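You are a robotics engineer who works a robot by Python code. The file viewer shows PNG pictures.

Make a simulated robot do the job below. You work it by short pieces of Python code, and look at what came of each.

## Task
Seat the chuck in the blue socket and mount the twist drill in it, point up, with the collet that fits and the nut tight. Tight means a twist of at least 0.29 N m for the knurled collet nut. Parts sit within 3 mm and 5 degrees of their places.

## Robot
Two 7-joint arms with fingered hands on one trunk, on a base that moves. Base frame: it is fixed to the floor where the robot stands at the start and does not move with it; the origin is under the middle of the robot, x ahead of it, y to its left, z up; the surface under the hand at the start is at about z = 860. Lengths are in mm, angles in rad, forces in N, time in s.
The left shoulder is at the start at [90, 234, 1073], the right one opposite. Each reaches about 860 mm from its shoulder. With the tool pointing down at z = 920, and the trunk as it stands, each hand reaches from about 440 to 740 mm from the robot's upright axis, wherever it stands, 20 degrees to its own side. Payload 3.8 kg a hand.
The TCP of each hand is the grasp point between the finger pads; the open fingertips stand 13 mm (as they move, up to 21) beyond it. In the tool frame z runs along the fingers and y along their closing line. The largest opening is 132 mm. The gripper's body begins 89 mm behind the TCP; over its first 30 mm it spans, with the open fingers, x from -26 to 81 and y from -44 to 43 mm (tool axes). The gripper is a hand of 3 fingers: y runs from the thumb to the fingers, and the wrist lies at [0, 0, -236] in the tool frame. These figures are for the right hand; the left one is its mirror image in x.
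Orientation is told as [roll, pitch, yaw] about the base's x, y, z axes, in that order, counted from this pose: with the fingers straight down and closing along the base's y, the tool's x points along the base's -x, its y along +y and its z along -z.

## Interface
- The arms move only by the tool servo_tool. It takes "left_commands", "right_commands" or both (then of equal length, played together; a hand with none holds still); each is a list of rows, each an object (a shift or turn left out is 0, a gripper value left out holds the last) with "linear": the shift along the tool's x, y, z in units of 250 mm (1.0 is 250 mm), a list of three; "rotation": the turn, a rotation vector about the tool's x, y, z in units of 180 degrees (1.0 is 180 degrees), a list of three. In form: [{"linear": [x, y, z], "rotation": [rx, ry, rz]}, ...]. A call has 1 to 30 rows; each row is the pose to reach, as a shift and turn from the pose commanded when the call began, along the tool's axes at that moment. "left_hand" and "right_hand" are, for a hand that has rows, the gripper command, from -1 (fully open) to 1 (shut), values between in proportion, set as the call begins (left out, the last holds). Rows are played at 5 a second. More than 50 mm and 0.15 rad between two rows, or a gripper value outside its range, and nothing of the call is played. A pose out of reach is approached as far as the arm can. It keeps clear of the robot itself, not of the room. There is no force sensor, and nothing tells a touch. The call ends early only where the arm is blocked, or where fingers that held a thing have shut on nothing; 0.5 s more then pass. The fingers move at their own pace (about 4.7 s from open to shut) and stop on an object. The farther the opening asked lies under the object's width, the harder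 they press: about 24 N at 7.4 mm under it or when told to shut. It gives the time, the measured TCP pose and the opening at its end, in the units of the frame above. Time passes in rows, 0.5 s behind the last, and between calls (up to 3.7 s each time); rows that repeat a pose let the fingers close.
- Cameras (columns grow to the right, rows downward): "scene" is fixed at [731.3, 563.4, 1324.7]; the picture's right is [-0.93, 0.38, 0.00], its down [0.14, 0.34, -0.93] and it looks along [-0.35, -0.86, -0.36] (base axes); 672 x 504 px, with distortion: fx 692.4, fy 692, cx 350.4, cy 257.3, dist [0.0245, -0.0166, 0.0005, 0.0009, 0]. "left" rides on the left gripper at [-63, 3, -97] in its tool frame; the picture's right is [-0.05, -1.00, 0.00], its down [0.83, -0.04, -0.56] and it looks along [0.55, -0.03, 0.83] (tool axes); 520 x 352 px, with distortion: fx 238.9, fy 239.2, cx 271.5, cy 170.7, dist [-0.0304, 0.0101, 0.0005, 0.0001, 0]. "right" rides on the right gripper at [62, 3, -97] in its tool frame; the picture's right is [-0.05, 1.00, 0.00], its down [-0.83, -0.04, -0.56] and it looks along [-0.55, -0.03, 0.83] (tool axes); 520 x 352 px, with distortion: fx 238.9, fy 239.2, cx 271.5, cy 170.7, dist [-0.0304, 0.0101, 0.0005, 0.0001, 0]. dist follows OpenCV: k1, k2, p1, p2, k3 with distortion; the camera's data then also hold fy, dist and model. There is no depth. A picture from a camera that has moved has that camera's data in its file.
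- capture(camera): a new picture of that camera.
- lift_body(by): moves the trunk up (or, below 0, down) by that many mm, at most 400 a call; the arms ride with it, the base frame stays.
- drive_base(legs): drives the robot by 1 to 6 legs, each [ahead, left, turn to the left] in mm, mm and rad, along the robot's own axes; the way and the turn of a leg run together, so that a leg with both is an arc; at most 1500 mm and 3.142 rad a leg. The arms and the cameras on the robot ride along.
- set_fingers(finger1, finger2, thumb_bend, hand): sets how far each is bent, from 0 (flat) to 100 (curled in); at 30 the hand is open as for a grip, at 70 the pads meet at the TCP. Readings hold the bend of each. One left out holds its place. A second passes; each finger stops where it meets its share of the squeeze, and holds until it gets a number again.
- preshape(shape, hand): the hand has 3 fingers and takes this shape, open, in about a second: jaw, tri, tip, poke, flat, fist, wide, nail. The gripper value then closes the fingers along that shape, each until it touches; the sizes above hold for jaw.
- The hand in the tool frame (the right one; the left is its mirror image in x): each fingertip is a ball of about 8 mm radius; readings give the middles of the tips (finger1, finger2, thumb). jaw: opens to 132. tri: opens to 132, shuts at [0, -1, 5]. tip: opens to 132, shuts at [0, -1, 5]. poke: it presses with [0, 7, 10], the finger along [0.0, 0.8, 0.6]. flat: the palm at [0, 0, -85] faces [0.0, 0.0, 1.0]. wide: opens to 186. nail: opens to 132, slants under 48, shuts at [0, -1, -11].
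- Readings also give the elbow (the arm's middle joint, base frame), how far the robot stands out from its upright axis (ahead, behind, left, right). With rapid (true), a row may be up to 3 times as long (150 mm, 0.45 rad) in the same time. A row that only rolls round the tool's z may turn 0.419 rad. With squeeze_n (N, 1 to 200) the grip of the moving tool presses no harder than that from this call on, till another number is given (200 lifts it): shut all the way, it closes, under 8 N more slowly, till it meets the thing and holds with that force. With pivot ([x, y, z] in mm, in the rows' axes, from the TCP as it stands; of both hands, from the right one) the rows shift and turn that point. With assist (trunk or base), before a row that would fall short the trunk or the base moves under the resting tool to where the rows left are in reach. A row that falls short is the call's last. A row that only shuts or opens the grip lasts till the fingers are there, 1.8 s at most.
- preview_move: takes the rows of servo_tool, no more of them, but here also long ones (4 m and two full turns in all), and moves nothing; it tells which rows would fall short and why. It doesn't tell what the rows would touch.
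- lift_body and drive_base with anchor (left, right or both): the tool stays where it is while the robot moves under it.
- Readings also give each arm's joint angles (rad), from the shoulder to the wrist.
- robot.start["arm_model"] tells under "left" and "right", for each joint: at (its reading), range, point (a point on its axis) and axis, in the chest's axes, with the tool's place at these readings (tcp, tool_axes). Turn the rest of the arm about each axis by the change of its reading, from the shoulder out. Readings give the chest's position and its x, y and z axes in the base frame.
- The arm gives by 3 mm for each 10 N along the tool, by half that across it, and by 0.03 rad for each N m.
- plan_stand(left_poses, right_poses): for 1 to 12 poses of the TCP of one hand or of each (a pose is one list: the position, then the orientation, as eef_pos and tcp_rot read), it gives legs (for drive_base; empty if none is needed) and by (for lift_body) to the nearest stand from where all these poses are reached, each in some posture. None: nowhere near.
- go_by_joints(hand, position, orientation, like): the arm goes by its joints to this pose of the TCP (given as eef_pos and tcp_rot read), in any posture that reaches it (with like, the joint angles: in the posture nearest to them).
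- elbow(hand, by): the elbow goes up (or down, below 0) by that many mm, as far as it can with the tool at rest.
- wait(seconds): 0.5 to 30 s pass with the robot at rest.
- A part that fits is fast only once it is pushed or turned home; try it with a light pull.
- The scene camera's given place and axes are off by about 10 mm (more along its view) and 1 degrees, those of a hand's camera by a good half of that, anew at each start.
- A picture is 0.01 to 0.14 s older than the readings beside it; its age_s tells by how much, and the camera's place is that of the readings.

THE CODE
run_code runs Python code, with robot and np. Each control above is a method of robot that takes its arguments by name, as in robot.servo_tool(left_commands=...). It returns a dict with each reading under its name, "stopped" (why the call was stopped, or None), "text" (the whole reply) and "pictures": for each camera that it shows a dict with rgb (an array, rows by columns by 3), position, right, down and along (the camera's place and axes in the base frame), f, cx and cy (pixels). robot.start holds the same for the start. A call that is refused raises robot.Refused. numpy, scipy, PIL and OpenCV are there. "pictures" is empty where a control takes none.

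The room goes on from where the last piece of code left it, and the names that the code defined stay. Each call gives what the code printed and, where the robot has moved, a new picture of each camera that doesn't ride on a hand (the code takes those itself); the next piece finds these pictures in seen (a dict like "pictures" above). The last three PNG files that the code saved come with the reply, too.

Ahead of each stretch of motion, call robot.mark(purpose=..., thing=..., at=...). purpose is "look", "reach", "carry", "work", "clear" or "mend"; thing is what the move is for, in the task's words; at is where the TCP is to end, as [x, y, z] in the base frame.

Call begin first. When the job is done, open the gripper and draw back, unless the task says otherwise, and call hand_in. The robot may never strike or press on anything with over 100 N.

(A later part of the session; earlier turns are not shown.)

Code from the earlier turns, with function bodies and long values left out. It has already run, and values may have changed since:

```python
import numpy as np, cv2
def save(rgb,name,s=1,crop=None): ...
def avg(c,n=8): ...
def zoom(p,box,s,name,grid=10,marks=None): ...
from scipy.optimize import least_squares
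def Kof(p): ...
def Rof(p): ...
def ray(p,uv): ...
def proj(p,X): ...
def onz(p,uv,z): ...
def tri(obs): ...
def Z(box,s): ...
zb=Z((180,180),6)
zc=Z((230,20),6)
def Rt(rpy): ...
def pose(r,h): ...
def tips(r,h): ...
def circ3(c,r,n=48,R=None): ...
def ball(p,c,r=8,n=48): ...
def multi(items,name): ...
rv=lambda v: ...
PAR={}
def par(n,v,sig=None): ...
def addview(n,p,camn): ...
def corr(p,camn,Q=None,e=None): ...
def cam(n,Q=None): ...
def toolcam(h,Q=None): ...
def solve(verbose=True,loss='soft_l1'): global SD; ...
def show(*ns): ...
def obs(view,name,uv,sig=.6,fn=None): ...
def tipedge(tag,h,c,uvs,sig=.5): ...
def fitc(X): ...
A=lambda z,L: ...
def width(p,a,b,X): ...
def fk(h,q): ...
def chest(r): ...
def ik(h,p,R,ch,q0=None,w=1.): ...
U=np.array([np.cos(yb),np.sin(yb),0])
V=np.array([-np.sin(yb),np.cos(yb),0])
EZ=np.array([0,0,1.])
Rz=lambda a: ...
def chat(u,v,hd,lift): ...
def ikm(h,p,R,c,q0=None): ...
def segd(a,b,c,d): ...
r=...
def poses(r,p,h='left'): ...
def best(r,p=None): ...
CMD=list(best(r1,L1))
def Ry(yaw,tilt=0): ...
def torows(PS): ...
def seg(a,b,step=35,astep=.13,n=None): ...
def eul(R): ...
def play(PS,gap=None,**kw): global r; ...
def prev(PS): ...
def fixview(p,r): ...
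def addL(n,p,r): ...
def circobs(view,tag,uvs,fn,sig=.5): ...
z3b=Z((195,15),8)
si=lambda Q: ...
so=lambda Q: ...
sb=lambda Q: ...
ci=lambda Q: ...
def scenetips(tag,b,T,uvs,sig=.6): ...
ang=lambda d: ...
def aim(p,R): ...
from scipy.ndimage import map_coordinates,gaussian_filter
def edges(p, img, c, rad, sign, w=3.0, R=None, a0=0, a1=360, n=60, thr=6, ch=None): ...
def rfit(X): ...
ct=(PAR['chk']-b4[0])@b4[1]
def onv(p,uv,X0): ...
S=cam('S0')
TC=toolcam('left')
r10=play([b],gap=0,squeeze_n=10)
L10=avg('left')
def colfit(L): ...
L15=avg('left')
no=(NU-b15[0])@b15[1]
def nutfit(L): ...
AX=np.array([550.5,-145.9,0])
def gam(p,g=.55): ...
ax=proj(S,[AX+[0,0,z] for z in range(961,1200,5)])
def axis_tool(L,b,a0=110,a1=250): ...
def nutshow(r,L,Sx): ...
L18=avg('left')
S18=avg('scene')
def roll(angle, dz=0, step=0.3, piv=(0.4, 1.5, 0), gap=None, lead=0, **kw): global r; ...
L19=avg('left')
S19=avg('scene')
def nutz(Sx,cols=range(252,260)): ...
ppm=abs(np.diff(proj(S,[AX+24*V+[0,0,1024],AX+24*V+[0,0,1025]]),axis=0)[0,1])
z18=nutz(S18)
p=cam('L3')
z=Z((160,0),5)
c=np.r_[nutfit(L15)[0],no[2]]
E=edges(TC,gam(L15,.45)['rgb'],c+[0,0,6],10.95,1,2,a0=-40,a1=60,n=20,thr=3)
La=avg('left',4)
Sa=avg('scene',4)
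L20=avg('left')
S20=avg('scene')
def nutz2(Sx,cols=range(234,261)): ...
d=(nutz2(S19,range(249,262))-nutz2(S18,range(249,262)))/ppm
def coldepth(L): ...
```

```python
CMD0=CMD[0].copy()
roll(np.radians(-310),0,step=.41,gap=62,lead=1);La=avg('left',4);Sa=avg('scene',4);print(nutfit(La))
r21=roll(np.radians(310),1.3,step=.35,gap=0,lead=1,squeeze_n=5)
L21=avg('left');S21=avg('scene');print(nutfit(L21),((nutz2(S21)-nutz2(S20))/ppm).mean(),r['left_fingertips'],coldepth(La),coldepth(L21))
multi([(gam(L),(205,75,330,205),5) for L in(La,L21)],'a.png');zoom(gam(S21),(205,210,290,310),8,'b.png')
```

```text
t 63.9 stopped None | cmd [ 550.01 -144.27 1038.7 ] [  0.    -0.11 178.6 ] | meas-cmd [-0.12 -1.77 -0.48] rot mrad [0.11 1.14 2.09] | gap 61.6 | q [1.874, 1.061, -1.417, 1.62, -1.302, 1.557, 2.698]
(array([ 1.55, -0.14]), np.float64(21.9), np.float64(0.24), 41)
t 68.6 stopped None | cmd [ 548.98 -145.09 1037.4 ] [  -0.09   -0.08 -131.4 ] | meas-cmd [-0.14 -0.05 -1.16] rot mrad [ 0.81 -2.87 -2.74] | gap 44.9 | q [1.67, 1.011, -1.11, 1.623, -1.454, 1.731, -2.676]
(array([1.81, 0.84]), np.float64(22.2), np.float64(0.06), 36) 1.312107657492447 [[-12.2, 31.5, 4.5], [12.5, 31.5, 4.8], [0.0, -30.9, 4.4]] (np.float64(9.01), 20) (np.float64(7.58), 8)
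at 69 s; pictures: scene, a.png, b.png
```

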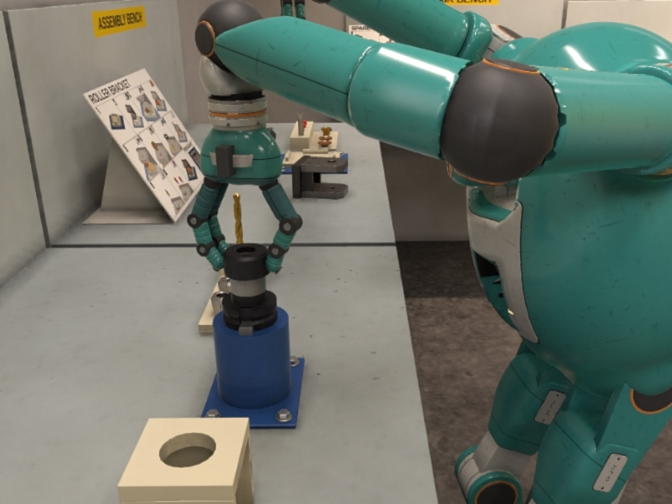

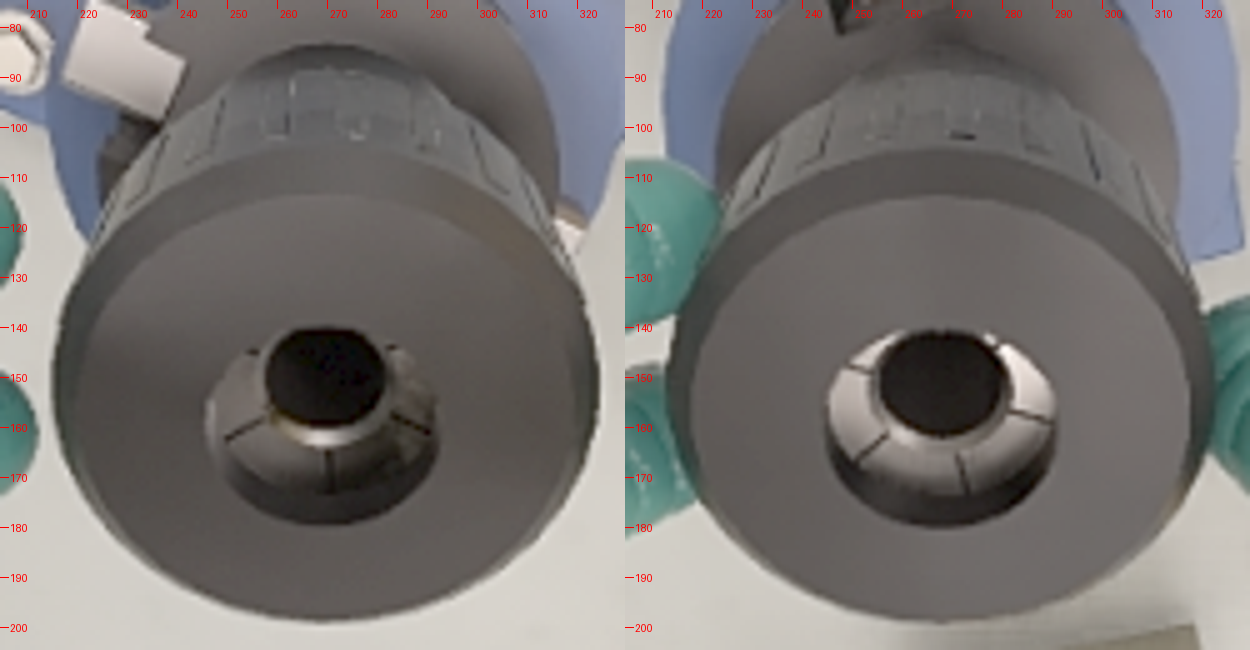

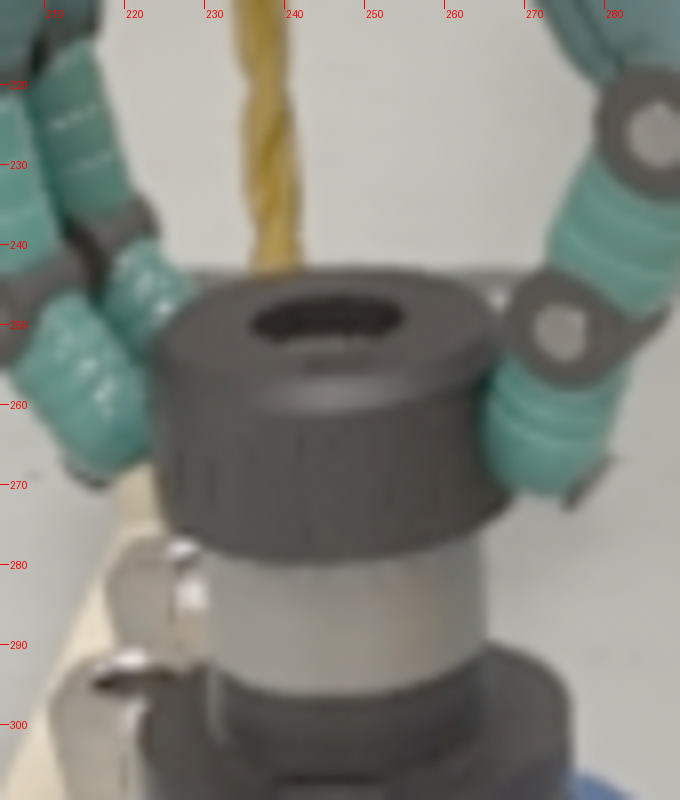

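```python
addL('L10',L10,r10);z=Z((180,90),6)
print(fitc(onz(cam('L10'),A(z,[(494,835),(431,880),(557,884),(450,850),(538,852)]),900)))
z=Z((205,60),7);print(fitc(onz(cam('L9'),A(z,[(445,831),(385,878),(504,882),(402,847),(487,849)]),900)))
print(tri([(S,zb(362,420)),(cam('R0'),zc(273,785))]),tri([(S,zb(339,90)),(cam('R0'),zc(280,1010))]))
DR=np.array([471.6,-503.0,952.])
def Rp_(psi,tau): return Ry(np.radians(psi),-np.radians(tau))
def follow(PS,q=None,pr=3):
    q=np.array(r['left_joint angles']) if q is None else q;c=chest(r)
    for i,(p,R) in enumerate(PS):
        q,e,el=ik('left',np.array(p),R,c,q,w=2)
        if i%pr==0 or i==len(PS)-1 or e>2: print(i,q,e,el.round())
    return q
for psi in(-60,-75):
    Rd=Rp_(psi,90);print('psi',psi)
    a=(CMD[0]+[0,0,40],CMD[1]);b=(DR-Rd@[0,0,60],Rd);c=(DR-Rd@[0,0,4.5],Rd);d=(c[0]+[0,0,60],Rd);e=(AX+[0,0,1145],Rp_(-60,90));f=(AX+[0,0,1085],Rp_(-60,90))
    follow(seg(a,b)+seg(b,c)+seg(c,d)+seg(d,e)+seg(e,f))
    prev([a,b,c,d,e,f])
```

```text
(array([ 472.5 , -502.84]), np.float64(13.6), np.float64(0.2))
(array([ 471.26, -504.11]), np.float64(14.2), np.float64(0.13))
(array([ 471.2 , -504.34,  906.87]), [array([0.07, 0.03]), array([-0.03,  0.08])]) (array([ 471.1 , -503.91, 1002.68]), [array([0.22, 0.15]), array([-0.11,  0.33])])
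psi -60
0 [ 1.69  1.03 -1.05  1.62 -1.38  1.71 -2.6 ] 0.0 [ 411.  118. 1231.]
3 [ 1.52  1.06 -0.96  1.8  -1.38  1.36 -2.33] 0.0 [ 404.  143. 1192.]
6 [ 1.32  1.05 -0.91  1.99 -1.59  0.97 -2.01] 0.0 [ 394.  158. 1142.]
9 [ 1.04  0.87 -0.84  2.11 -2.15  0.74 -1.56] 0.0 [ 375.  142. 1047.]
12 [ 0.68  0.46 -0.74  2.07 -2.76  0.64 -1.38] 0.0 [289.  74. 910.]
15 [ 0.43 -0.01 -0.61  1.83 -2.86  0.43 -1.72] 0.0 [177. -38. 855.]
18 [ 0.52 -0.16 -0.52  1.84 -2.86  0.61 -1.79] 0.0 [187. -89. 870.]
21 [ 0.52  0.04 -0.4   2.07 -2.68  0.76 -1.76] 0.0 [213. -28. 865.]
24 [ 0.53  0.25 -0.23  2.22 -2.43  0.85 -1.73] 0.0 [240.  40. 875.]
27 [ 0.52  0.46 -0.01  2.26 -2.11  0.89 -1.76] 0.0 [255. 110. 899.]
30 [ 0.5   0.63  0.24  2.19 -1.76  0.95 -1.88] 0.0 [257. 163. 927.]
32 [ 0.37  0.55  0.2   2.15 -1.71  0.89 -2.09] 0.0 [217. 155. 900.]
every row is in reach
left fingertips at the last pose, as now bent (base frame): [[580.0, -135.0, 1096.0], [580.0, -135.0, 1072.0], [526.0, -166.0, 1084.0]]
psi -75
0 [ 1.69  1.02 -1.05  1.6  -1.37  1.71 -2.62] 0.0 [ 412.  116. 1230.]
3 [ 1.51  1.03 -0.95  1.72 -1.32  1.38 -2.42] 0.0 [ 407.  136. 1186.]
6 [ 1.3   1.   -0.89  1.87 -1.41  0.98 -2.23] 0.0 [ 397.  149. 1130.]
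9 [ 1.07  0.87 -0.89  1.95 -1.71  0.58 -1.98] 0.0 [ 379.  140. 1054.]
12 [ 0.76  0.53 -0.79  1.89 -2.18  0.36 -1.8 ] 0.0 [314.  83. 932.]
15 [ 0.77  0.27 -0.8   1.64 -2.27  0.24 -1.84] 0.0 [299.   4. 909.]
18 [ 0.75  0.27 -0.63  1.84 -2.37  0.48 -1.72] 0.0 [298.   9. 908.]
21 [ 0.68  0.45 -0.49  2.05 -2.3   0.57 -1.66] 0.0 [295.  75. 914.]
24 [ 0.62  0.66 -0.32  2.18 -2.14  0.59 -1.62] 0.0 [289. 144. 938.]
27 [ 0.52  0.88 -0.12  2.22 -1.87  0.56 -1.69] 0.0 [269. 212. 976.]
30 [ 0.39  0.93  0.03  2.17 -1.62  0.55 -1.92] 0.0 [235. 239. 980.]
31 [ 0.34  0.88  0.01  2.15 -1.58  0.54 -2.05] 0.0 [222. 233. 964.]
every row is in reach
left fingertips at the last pose, as now bent (base frame): [[580.0, -135.0, 1096.0], [580.0, -135.0, 1072.0], [526.0, -166.0, 1084.0]]
at 69 s; pictures: scene
```

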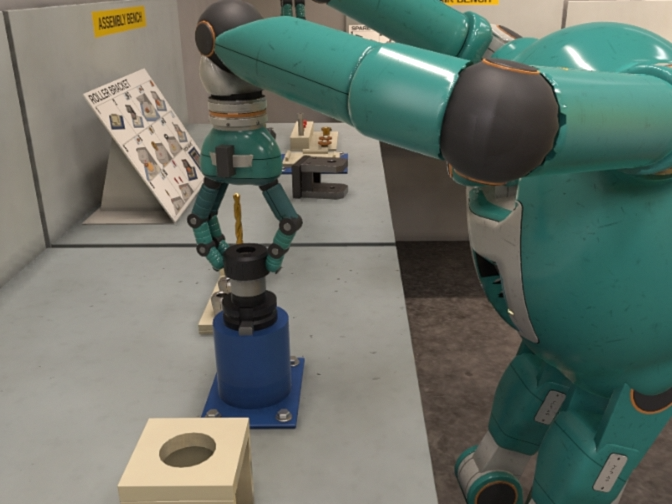

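```python
DR=np.array([471.7,-503.6,975.]);Rd=Ry(np.radians(-113.4))
OFF=np.array([-1.0,-.6,0.3]);ROFF=np.array([0,-2,0])*1e-3
g=DR-Rd@[0,3.7,0]
p0,Rg=CMD[0].copy(),CMD[1]
PS0=[(p0,Rg),(p0+[0,0,14],Rg),(p0+[0,0,32],Rg)]
PS=[(p0+[0,0,44]-14*V,Rz(.03)@Rg),(p0+[0,0,44]-46*V+10*U,Rz(.07)@Rg)]
PS+=seg(PS[-1],aim(g+85*V+[0,0,14],Rd),38)+[aim(g+55*V+[0,0,5],Rd),aim(g+30*V,Rd),aim(g+12*V,Rd),aim(g+3*V,Rd),aim(g,Rd)]
t=robot.preview_move(left_commands=torows(PS0+PS+[aim(g+[0,0,48],Rd)]))['text'];print(t)
if 'every row is in reach' in t:
    robot.mark(purpose='reach',thing='twist drill',at=list(g))
    r22=play(PS0+PS,gap=62);L22=avg('left');S22=avg('scene');addL('L22',L22,r22)
    zoom(L22,(170,30,370,250),5,'a.png',marks=[proj(cam('L22'),circ3(np.r_[DR[:2],zz],6)) for zz in(900,970,1003)]);zoom(gam(S22),(190,150,290,310),6,'b.png')
```

```text
every row is in reach
left fingertips at the last pose, as now bent (base frame): [[493.0, -526.0, 1017.0], [503.0, -504.0, 1017.0], [441.0, -490.0, 1018.0]]
t 73.1 stopped None | cmd [ 469.3  -501.53  974.7 ] | meas-cmd [-0.94  0.13 -0.45] rot mrad [ 3.62  1.3  -3.64] | gap 60.9 | q [1.972, -0.145, -1.248, 0.443, -1.531, 1.6, -2.37]
at 73 s; pictures: scene, a.png, b.png
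```

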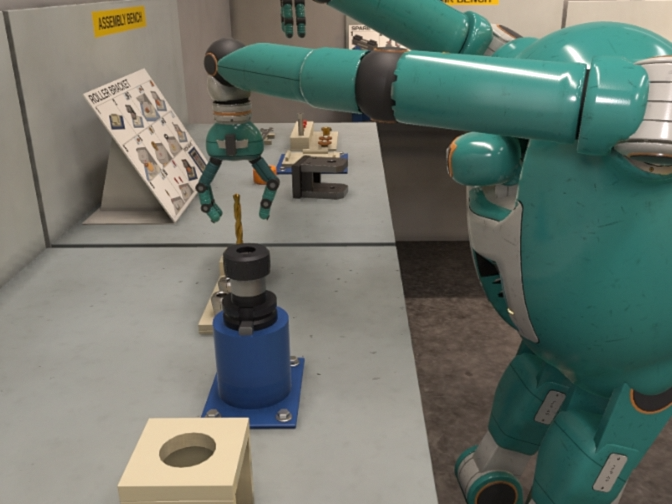

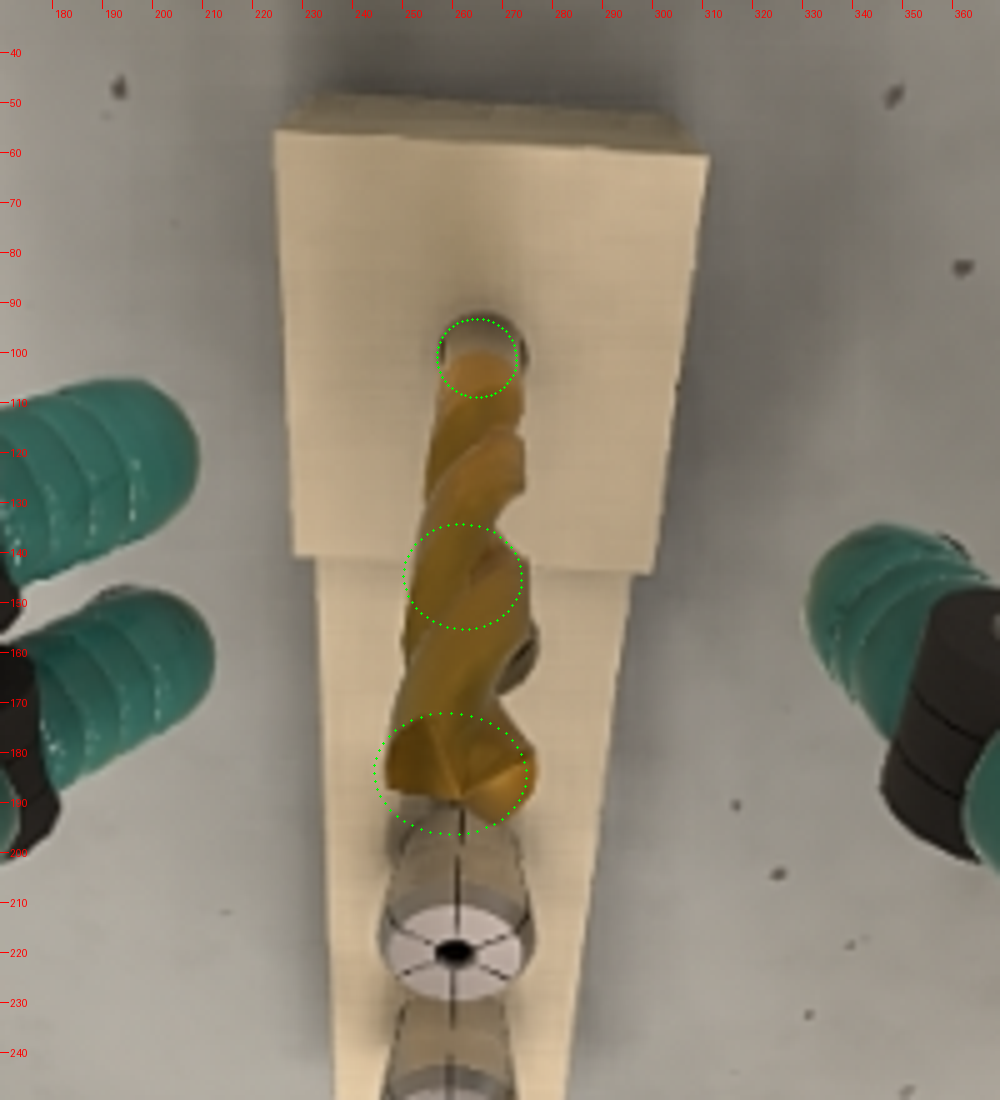

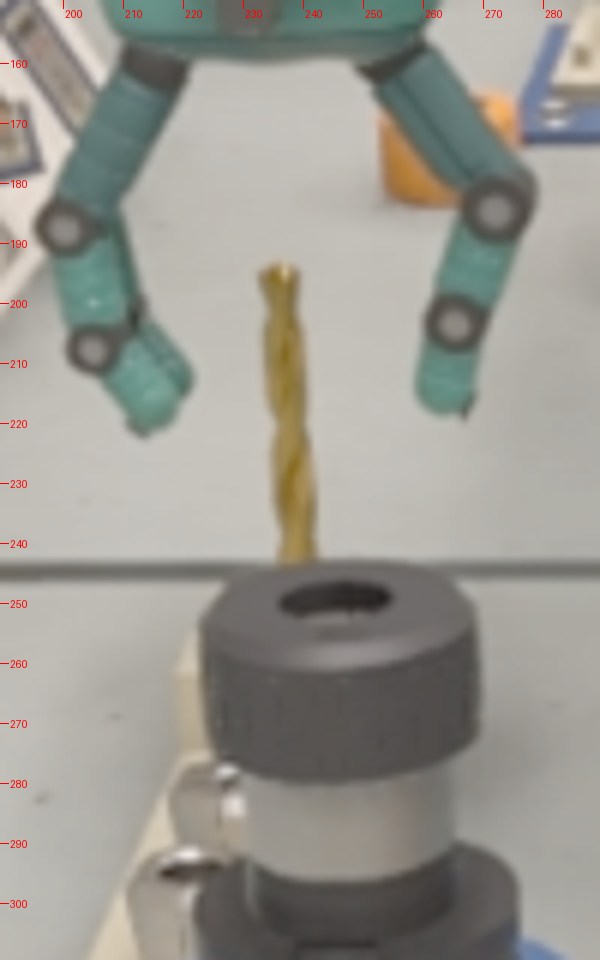

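```python
b22=best(r22,L22);print((np.r_[DR[:2],970]-b22[0])@b22[1])
b=(CMD[0].copy(),CMD[1])
r23=play([b,b,b],gap=0,squeeze_n=6);L23=avg('left');S23=avg('scene');addL('L23',L23,r23);print(r['left_fingertips'],r['left_bend'])
zoom(L23,(170,30,370,250),5,'a.png',marks=[proj(cam('L23'),circ3(np.r_[DR[:2],zz],6)) for zz in(900,970,1003)]);zoom(gam(S23),(190,150,290,310),6,'b.png')
```

```text
[-0.68  3.96  4.23]
t 76.2 stopped None | cmd [ 469.3  -501.53  974.7 ] | meas-cmd [-0.62  0.25 -0.14] rot mrad [ 2.92 -0.09 -3.84] | gap 0.0 | q [1.972, -0.141, -1.248, 0.449, -1.531, 1.6, -2.368]
[[-12.0, 10.5, 6.1], [12.2, 3.5, 4.8], [0.1, -9.0, 4.5]] [68.0, 72.0, 70.0]
at 76 s; pictures: scene, a.png, b.png
```

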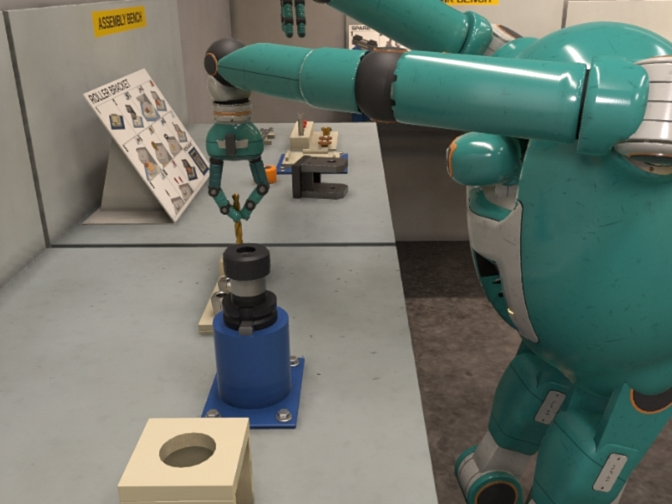

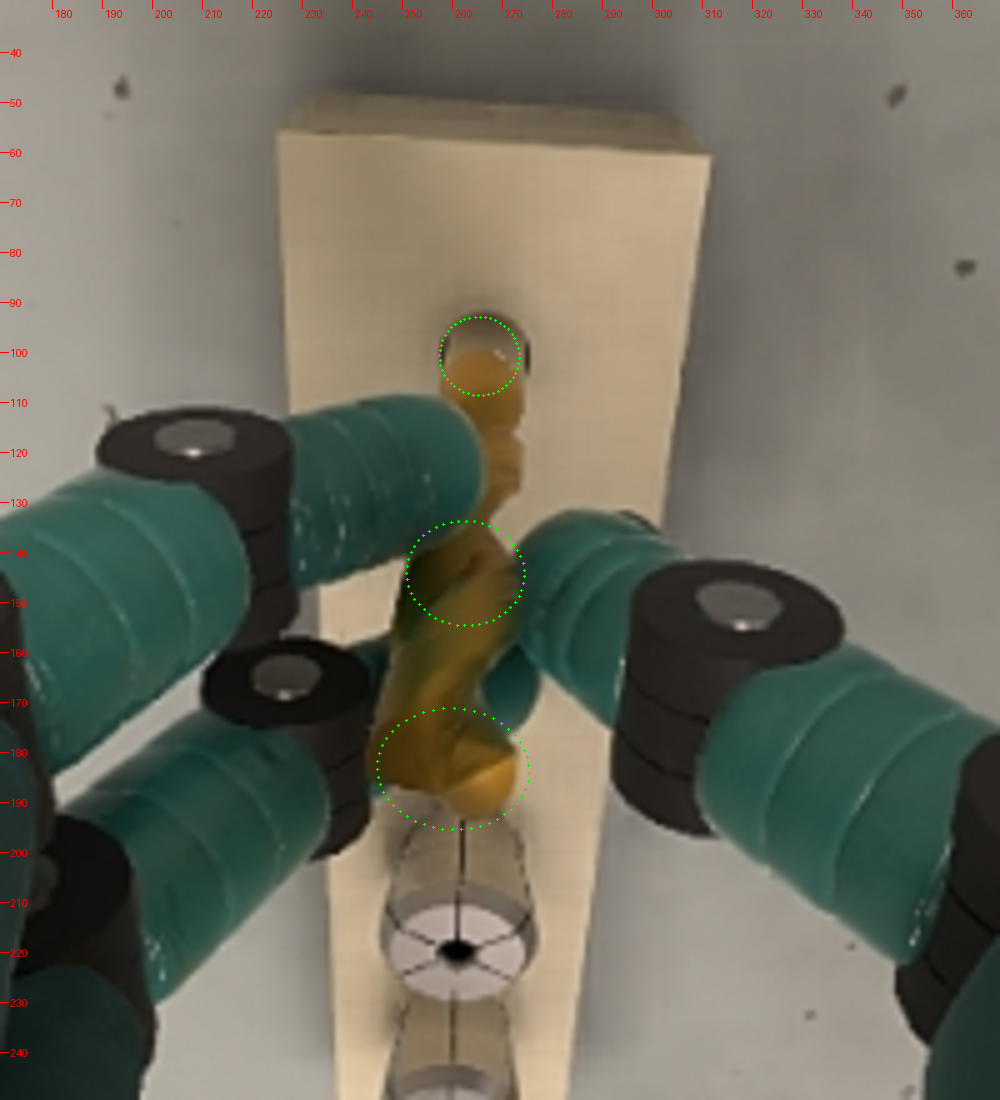

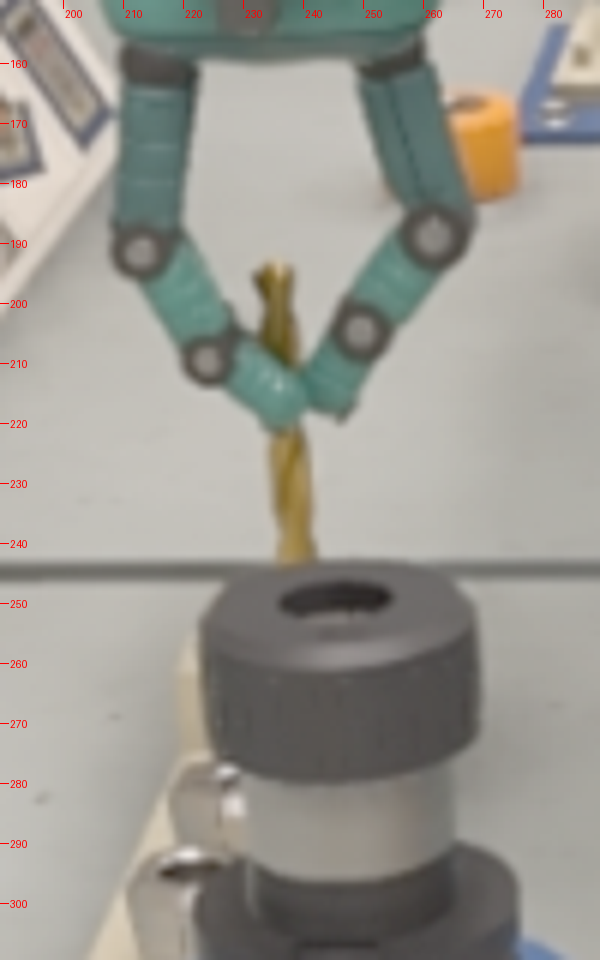

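```python
p0,Rg=CMD[0].copy(),CMD[1]
robot.mark(purpose='carry',thing='twist drill',at=[AX[0],AX[1],1165])
r24=play([(p0+[0,0,d],Rg) for d in(4,10,17)]);L24=avg('left');S24=avg('scene');print(r['left_fingertips'],r['left_bend'])
multi([(L,(205,60,325,220),5) for L in(L23,L24)],'a.png');multi([(gam(s),(190,150,290,270),6) for s in(S23,S24)],'b.png')
```

```text
t 77.3 stopped None | cmd [ 469.3  -501.53  991.7 ] | meas-cmd [ 0.03 -0.31  0.88] rot mrad [ 3.06  0.54 -4.8 ] | gap 0.0 | q [2.009, -0.152, -1.234, 0.401, -1.517, 1.627, -2.395]
[[-12.4, 9.3, 4.6], [12.1, 2.8, 4.9], [0.1, -9.0, 4.5]] [69.0, 72.0, 70.0]
at 77 s; pictures: scene, a.png, b.png
```

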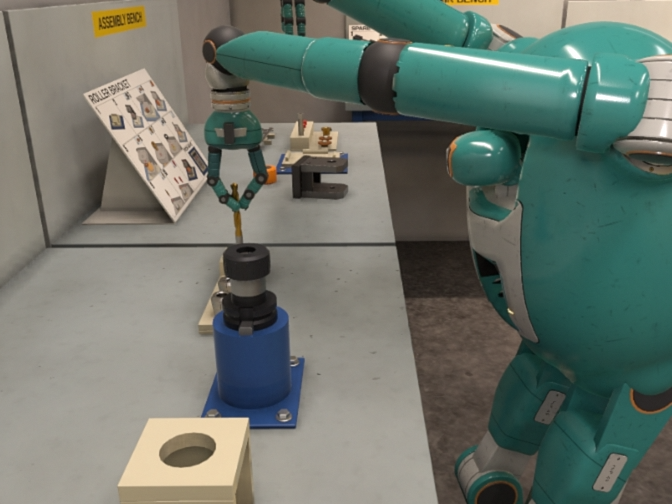

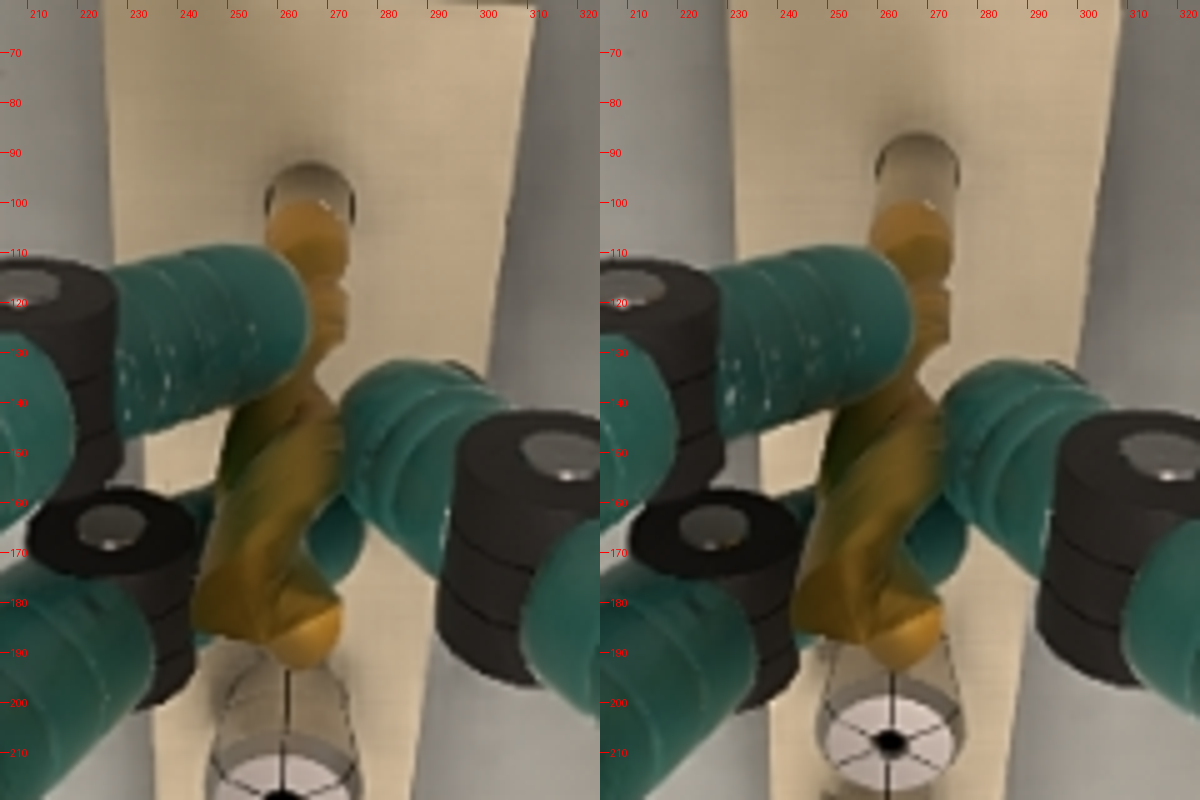

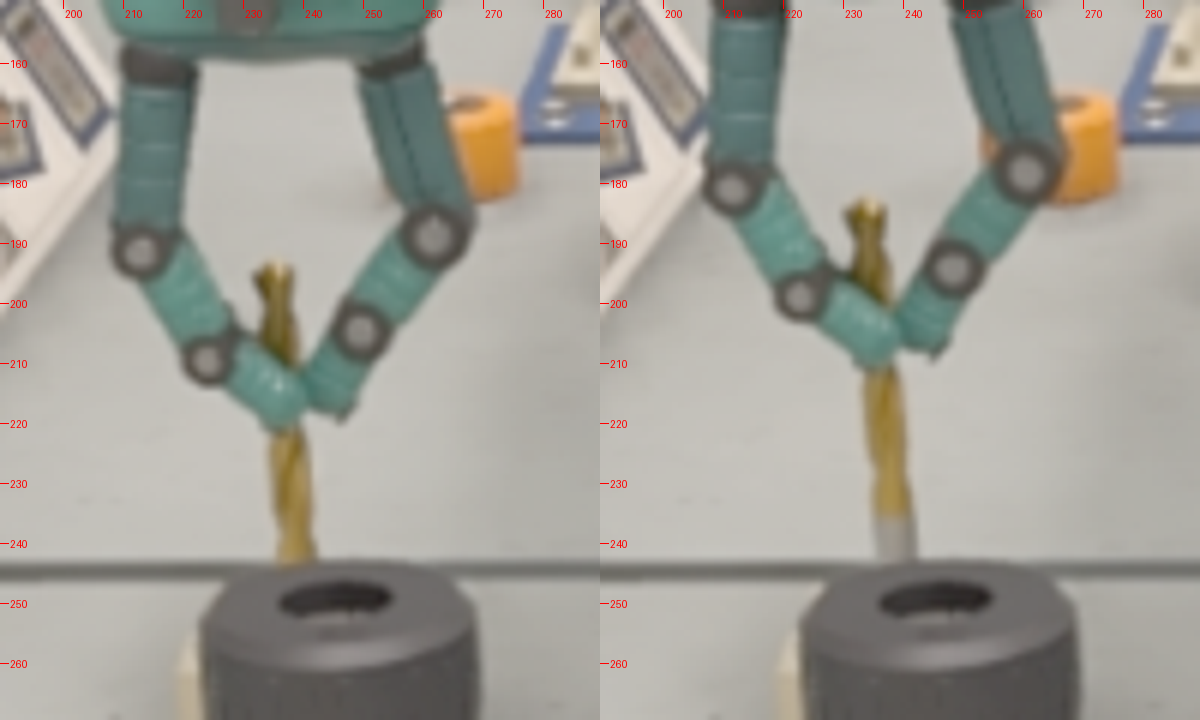

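```python
Ri=Ry(np.radians(-23.4));do=np.array([-1.0,3.0,0])
OFF=np.array([0.3,0,-1]);ROFF=np.zeros(3)
tg=AX+[0,0,1165]-Ri@do
PS=[(p0+[0,0,d],Rg) for d in(26,37,48)]+[(p0+[0,0,62]+12*V-4*U,Rg),(p0+[0,0,80]+34*V-10*U,Rz(.06)@Rg)]
PS+=seg(PS[-1],aim(tg+[0,0,2]-70*V+12*U,Rz(-.26)@Ri),28,.12)+[aim(tg+[0,0,6]-44*V+7*U,Rz(-.16)@Ri),aim(tg+[0,0,6]-22*V+3*U,Rz(-.08)@Ri),aim(tg+[0,0,4]-7*V+U,Rz(-.025)@Ri),aim(tg,Ri)]
t=robot.preview_move(left_commands=torows(PS))['text'];print(t,len(PS))
if 'every row is in reach' in t:
    r25=play(PS);L25=avg('left');S25=avg('scene');print(r['left_fingertips'],r['left_bend']);addL('L25',L25,r25)
    zoom(gam(L25),(215,40,325,210),6,'a.png');zoom(gam(S25),(200,100,290,290),6,'b.png',marks=[ax])
```

```text
every row is in reach
left fingertips at the last pose, as now bent (base frame): [[564.0, -144.0, 1160.0], [539.0, -141.0, 1160.0], [545.0, -157.0, 1161.0]] 20
t 81.8 stopped None | cmd [ 548.09 -148.26 1166.  ] | meas-cmd [-0.06 -0.44  0.54] rot mrad [-1.59 -1.74  1.67] | gap 0.0 | q [2.04, 1.025, -1.292, 1.426, -1.21, 1.826, -0.876]
[[-11.9, 10.1, 5.9], [12.4, 1.1, 4.2], [-0.1, -8.5, 4.3]] [68.0, 73.0, 70.0]
at 82 s; pictures: scene, a.png, b.png
```

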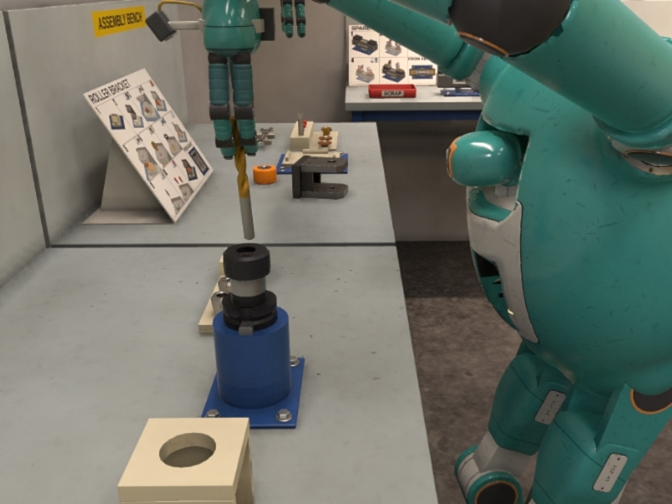

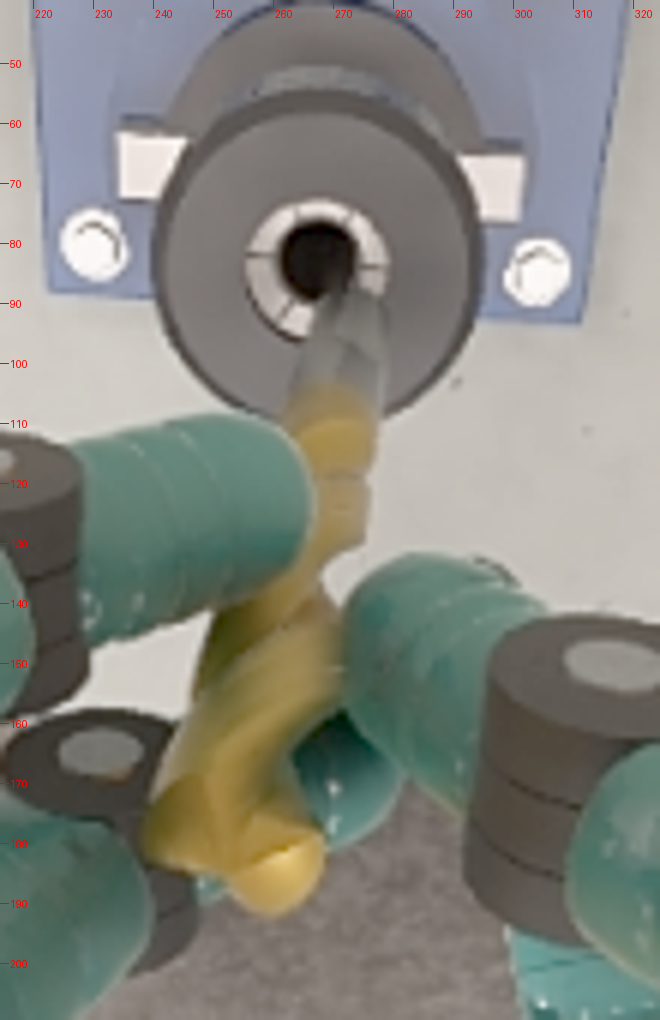

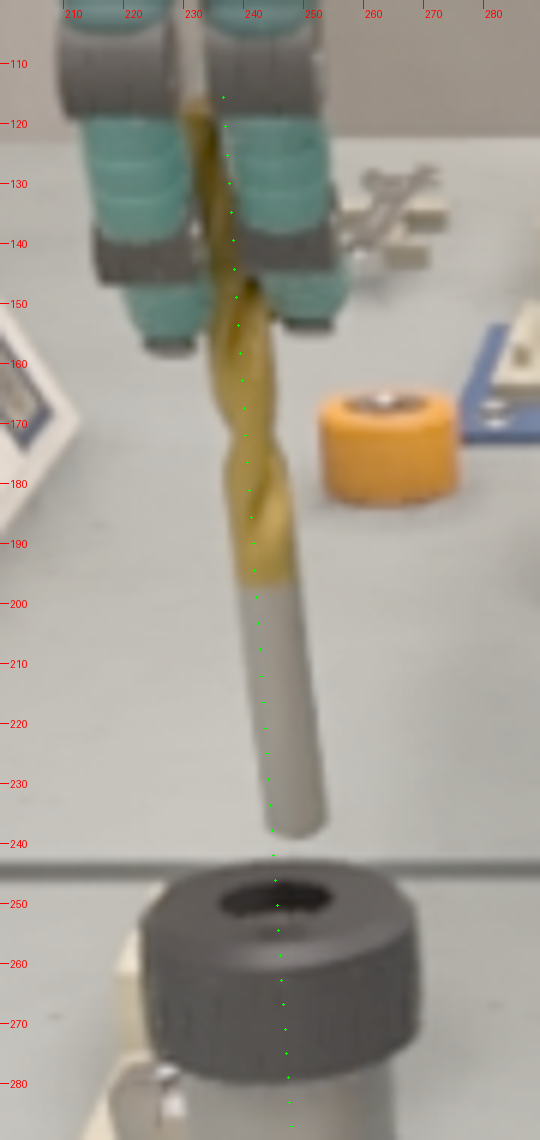

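```python
def rowedges(img,y,xc,hw,w=2.5):
    G=img.astype(float);s=np.arange(-w,w+.01,.1);o=[]
    for sg in(-1,1):
        x=xc+sg*hw+s
        f=lambda x:np.array([map_coordinates(G[...,k],[y+0*x,x],order=1) for k in range(3)])
        d=gaussian_filter(np.linalg.norm(f(x+.6)-f(x-.6),axis=0),3);o.append(x[d.argmax()])
    return np.array(o)
def drillfit(Sx,L,pc,line,zs_s,zs_h,w=2.5):
    # line: x,y at z=1060 and slopes
    P3=lambda l,z:np.array([l[0]+l[2]*(z-1060),l[1]+l[3]*(z-1060),z])
    O=[]
    for p,img,zs in[(S,Sx['rgb'],zs_s),(pc,L['rgb'],zs_h)]:
        for zz in zs:
            X=P3(line,zz);uv=proj(p,X);hw=np.linalg.norm(proj(p,X+6*p['right'])-uv);e=rowedges(img,uv[1],uv[0],hw,w)
            O.append((p,np.array([e.mean(),uv[1]]),(e[1]-e[0])/hw*6))
    def f(l):
        a=P3(l,1060);d=np.array([l[2],l[3],1]);o=[]
        for p,uv,wd in O:
            n=np.cross(ray(p,uv),d);n/=np.linalg.norm(n);o.append(n@(a-p['position'])*(1 if abs(wd-12)<1.2 else .1))
        return np.array(o)
    s=least_squares(f,line,loss='soft_l1',f_scale=.2,x_scale=[1,1,.01,.01]);print('widths',np.array([o[2] for o in O]),'\nres',s.fun)
    return s.x
P3=lambda l,z:np.array([l[0]+l[2]*(z-1060),l[1]+l[3]*(z-1060),z])
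def line2(p1,u1,p2,u2):
    n1=np.cross(*ray(p1,u1));n2=np.cross(*ray(p2,u2));d=np.cross(n1,n2);d/=d[2]
    a=np.linalg.solve(np.array([n1,n2,EZ]),[n1@p1['position'],n2@p2['position'],1060]);return np.r_[a[:2],d[:2]]
pc=cam('L25');zs=Z((200,100),6);zh=Z((215,40),6)
l0=line2(S,A(zs,[(200,115),(296,820)]),pc,A(zh,[(345,340),(235,850)]));print(l0[:2],l0[2:]*1e3)
l1=drillfit(S25,L25,pc,l0,np.r_[1064:1106:4],np.r_[1078:1118:5,1190,1192,1194]);print(l1[:2],l1[2:]*1e3)
COL=AX+[0,0,1038.3];NT=AX+[0,0,1046]
fb=rfit(onz(pc,edges(pc,L25['rgb'],COL,6.5,1,3,a0=-100,a1=130),1037.8));fn=rfit(onz(pc,edges(pc,L25['rgb'],NT,23,-1,2,a0=-130,a1=110,thr=3),1046));print(fb,fn)
print('scene nut centre',(onv(S,zs(275.5,901),AX)-AX)@U,(onv(S,[rowedges(S25['rgb'],263,246.5,23).mean(),263],AX)-AX)@U,'bottom',onv(S,zs(296,827),P3(l1,1060)))
multi([(gam(L25),(230,60,300,200),7,[proj(pc,circ3(P3(l1,zz),6,24)) for zz in(1060,1106,1194)]),(gam(S25),(215,105,275,255),7,[proj(S,circ3(P3(l1,zz),6,24)) for zz in(1060,1106,1150,1194)])],'a.png')
```

```text
[ 544.93 -149.29] [74.74 28.07]
widths [11.89 12.   12.11 12.   12.   12.22 12.   12.11 12.   12.   12.    9.81 11.13 10.99 12.38 11.93 14.23 12.63 10.43 11.48 11.49 11.77] 
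res [-0.12  0.1  -0.12  0.1   0.05 -0.11  0.16 -0.06  0.16 -0.   -0.16 -0.08 -0.33 -0.15  0.4   0.7  -0.05 -0.06  0.11 -0.11 -0.02  0.1 ]
[ 544.85 -149.21] [63.5  39.35]
(array([ 550.25, -146.41]), np.float64(13.8), np.float64(0.11), 56) (array([ 550.05, -146.26]), np.float64(46.1), np.float64(0.06), 50)
scene nut centre 0.22577170401034577 0.3302634650648312 bottom [ 545.1  -149.27 1059.73]
at 82 s; pictures: a.png
```

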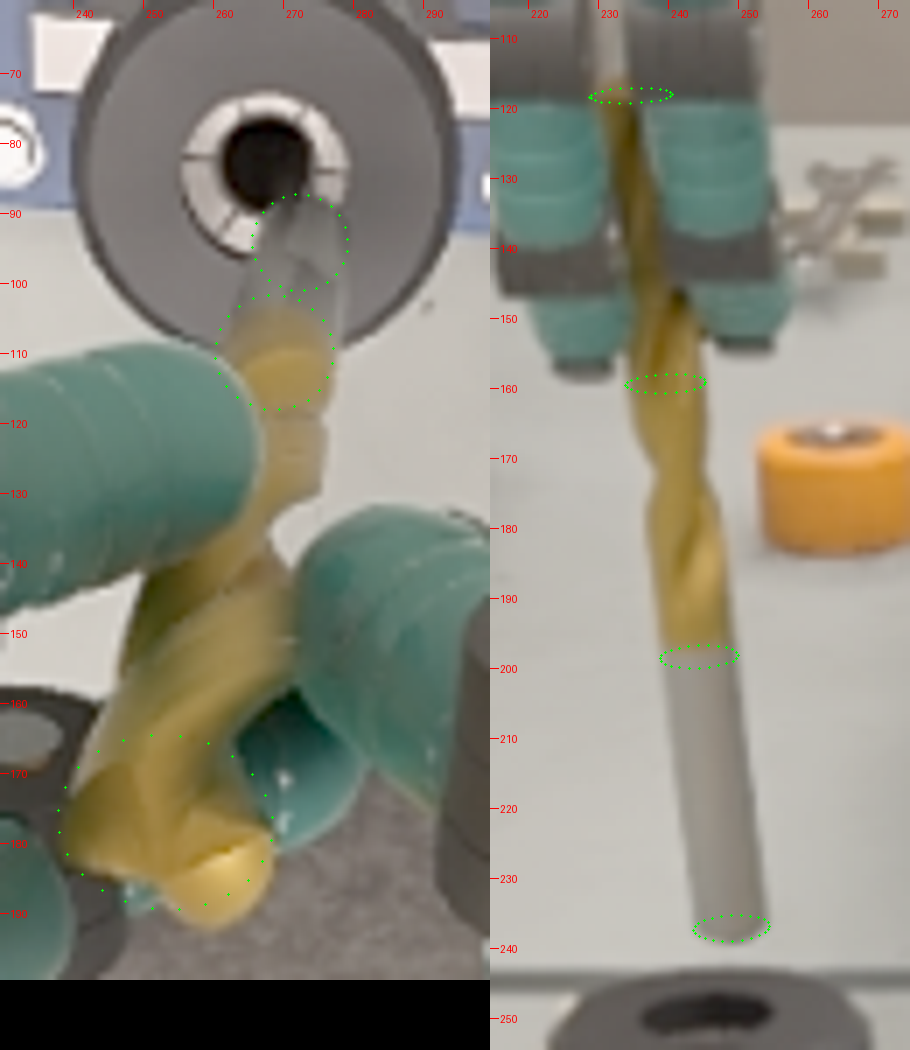

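```python
BORE=AX+0.3*U-0.55*V
def upright(l,zb,zb_new,k=1.):
    d=np.array([l[2],l[3],1]);d/=np.linalg.norm(d);dR=rv(k*np.cross(d,EZ));B=P3(l,zb)
    return (BORE+[0,0,zb_new]+dR@(CMD[0]-B),dR@CMD[1])
T=upright(l1,1059.7,1049.5)
robot.mark(purpose='carry',thing='twist drill',at=list(T[0]-[0,0,51]))
r26=play(seg(CMD,T,n=4));L26=avg('left');S26=avg('scene');print(r['left_fingertips'],r['left_bend']);addL('L26',L26,r26);pc=cam('L26')
l2=drillfit(S26,L26,pc,np.r_[BORE[:2],0,0],np.r_[1060:1096:3],np.r_[1072:1108:4,1180,1182,1184],3);print((l2[:2]-BORE[:2])@np.array([U[:2],V[:2]]).T,l2[2:]@np.array([U[:2],V[:2]]).T*1e3)
fn=rfit(onz(pc,edges(pc,L26['rgb'],NT,23,-1,2,a0=-130,a1=110,thr=3),1046));print(fn,(fn[0]-BORE[:2])@np.array([U[:2],V[:2]]).T)
multi([(gam(L26),(230,60,300,200),7,[proj(pc,circ3(P3(l2,zz),6,24)) for zz in(1049.5,1096,1186)]),(gam(S26),(215,115,275,265),7,[proj(S,circ3(P3(l2,zz),6,24)) for zz in(1049.5,1096,1140,1186)])],'a.png')
```

```text
t 82.9 stopped None | cmd [ 547.09 -149.73 1155.75] | meas-cmd [-0.18 -0.87 -0.08] rot mrad [-0.7  -0.14 -1.21] | gap 0.0 | q [2.042, 1.028, -1.307, 1.504, -1.267, 1.798, -0.829]
[[-11.9, 10.1, 5.9], [12.4, 1.1, 4.2], [-0.1, -8.5, 4.3]] [68.0, 73.0, 70.0]
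widths [12.   11.89 12.   12.   11.67 11.78 12.   12.11 11.89 11.78 12.   12.   13.43 12.47 12.84 11.85 12.74 12.51 11.5  12.   11.12 10.86 12.52 12.16] 
res [ 0.13 -0.05 -0.01 -0.03  0.01 -0.06  0.03  0.07 -0.06 -0.13 -0.04  0.16 -0.11 -0.56  0.26  0.16 -0.61 -0.4   0.18  0.03  0.28 -0.72  0.06  0.1 ]
[-0.39 -1.76] [ 4.   11.75]
(array([ 549.77, -146.45]), np.float64(46.1), np.float64(0.08), 52) [-0.75 -0.24]
at 83 s; pictures: scene, a.png
```

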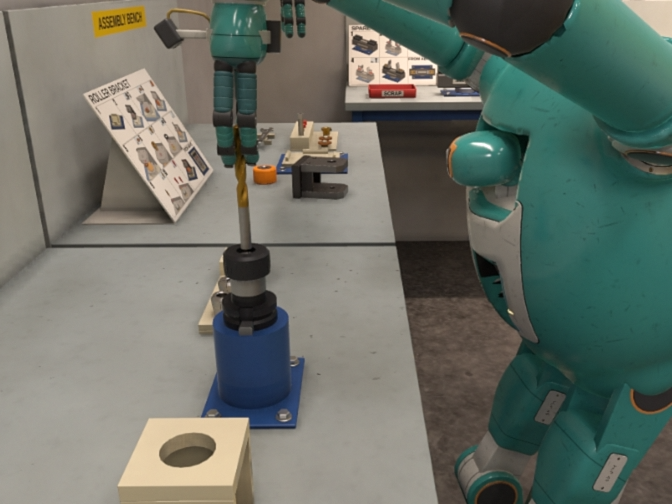

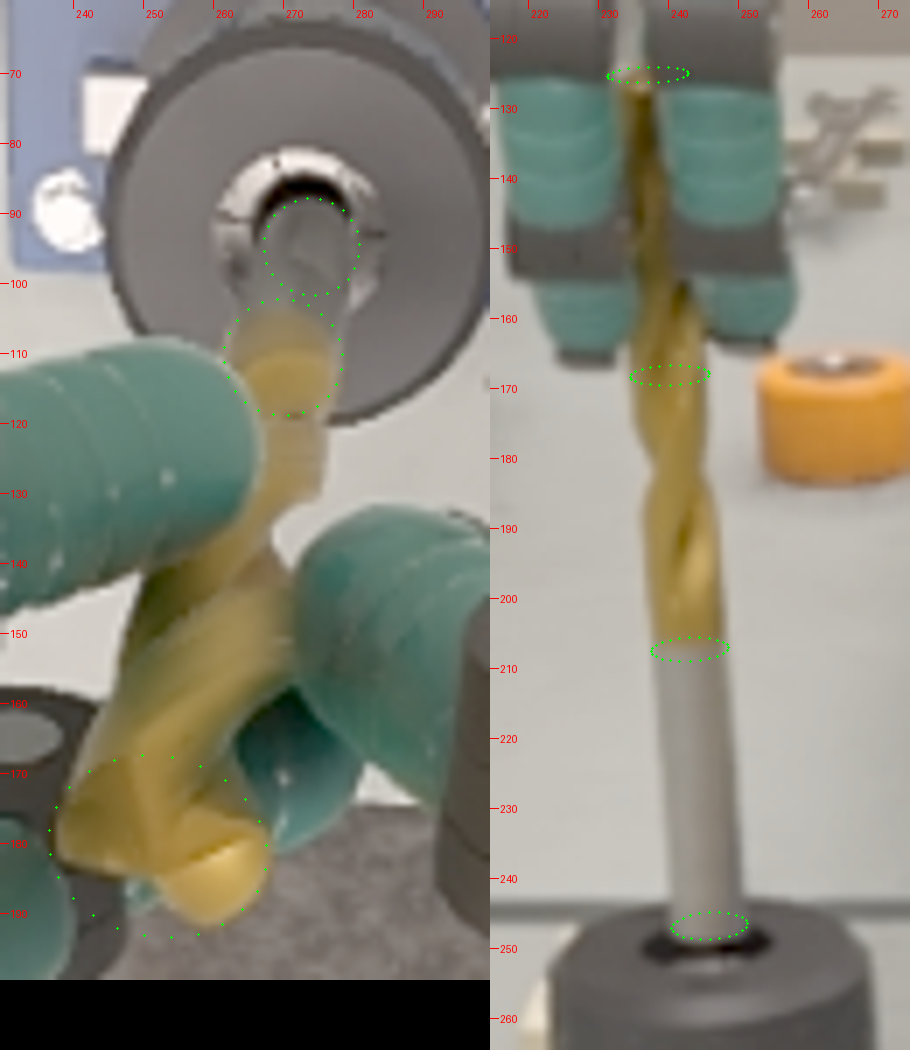

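```python
BORE=BORE-0.25*V
T=upright(l2,1049.5,1040.5,.8)
r27=play(seg(CMD,T,n=2));L27=avg('left');S27=avg('scene');addL('L27',L27,r27);pc=cam('L27')
UV=np.array([U[:2],V[:2]]).T
l3=drillfit(S27,L27,pc,np.r_[BORE[:2],0,0],np.r_[1058:1088:3],np.r_[1062:1099:4,1171,1173,1175],2.5);print((l3[:2]-BORE[:2])@UV,l3[2:]@UV*1e3)
fn=rfit(onz(pc,edges(pc,L27['rgb'],NT,23,-1,2,a0=-130,a1=110,thr=3),1046));print(fn,(fn[0]-BORE[:2])@UV)
multi([(gam(L27),(250,75,295,135),14),(gam(S27),(220,195,272,265),12,[proj(S,circ3(P3(l3,zz),6,24)) for zz in(1046,1087)])],'a.png')
```

```text
t 83.6 stopped None | cmd [ 547.43 -149.19 1146.72] | meas-cmd [ 1.07 -0.61 -0.2 ] rot mrad [-0.09  3.77 -1.  ] | gap 0.0 | q [2.026, 1.03, -1.312, 1.522, -1.279, 1.784, -0.822]
widths [11.67 11.89 11.89 11.89 11.78 12.   12.   12.   11.89 12.11 12.56 10.43 12.15 11.92 13.19 13.45 11.43 11.51 10.09  9.52 10.16 10.44 10.94] 
res [-0.07  0.04  0.04 -0.07 -0.12  0.1   0.21  0.11 -0.05 -0.16 -0.03  0.06 -0.13  0.06 -0.69 -0.05  0.17  0.34  0.08  0.09  0.05  0.02 -0.05]
[0.61 0.46] [-0.87 -1.33]
(array([ 550.26, -146.06]), np.float64(46.3), np.float64(0.09), 53) [-0.46  0.56]
at 84 s; pictures: scene, a.png
```

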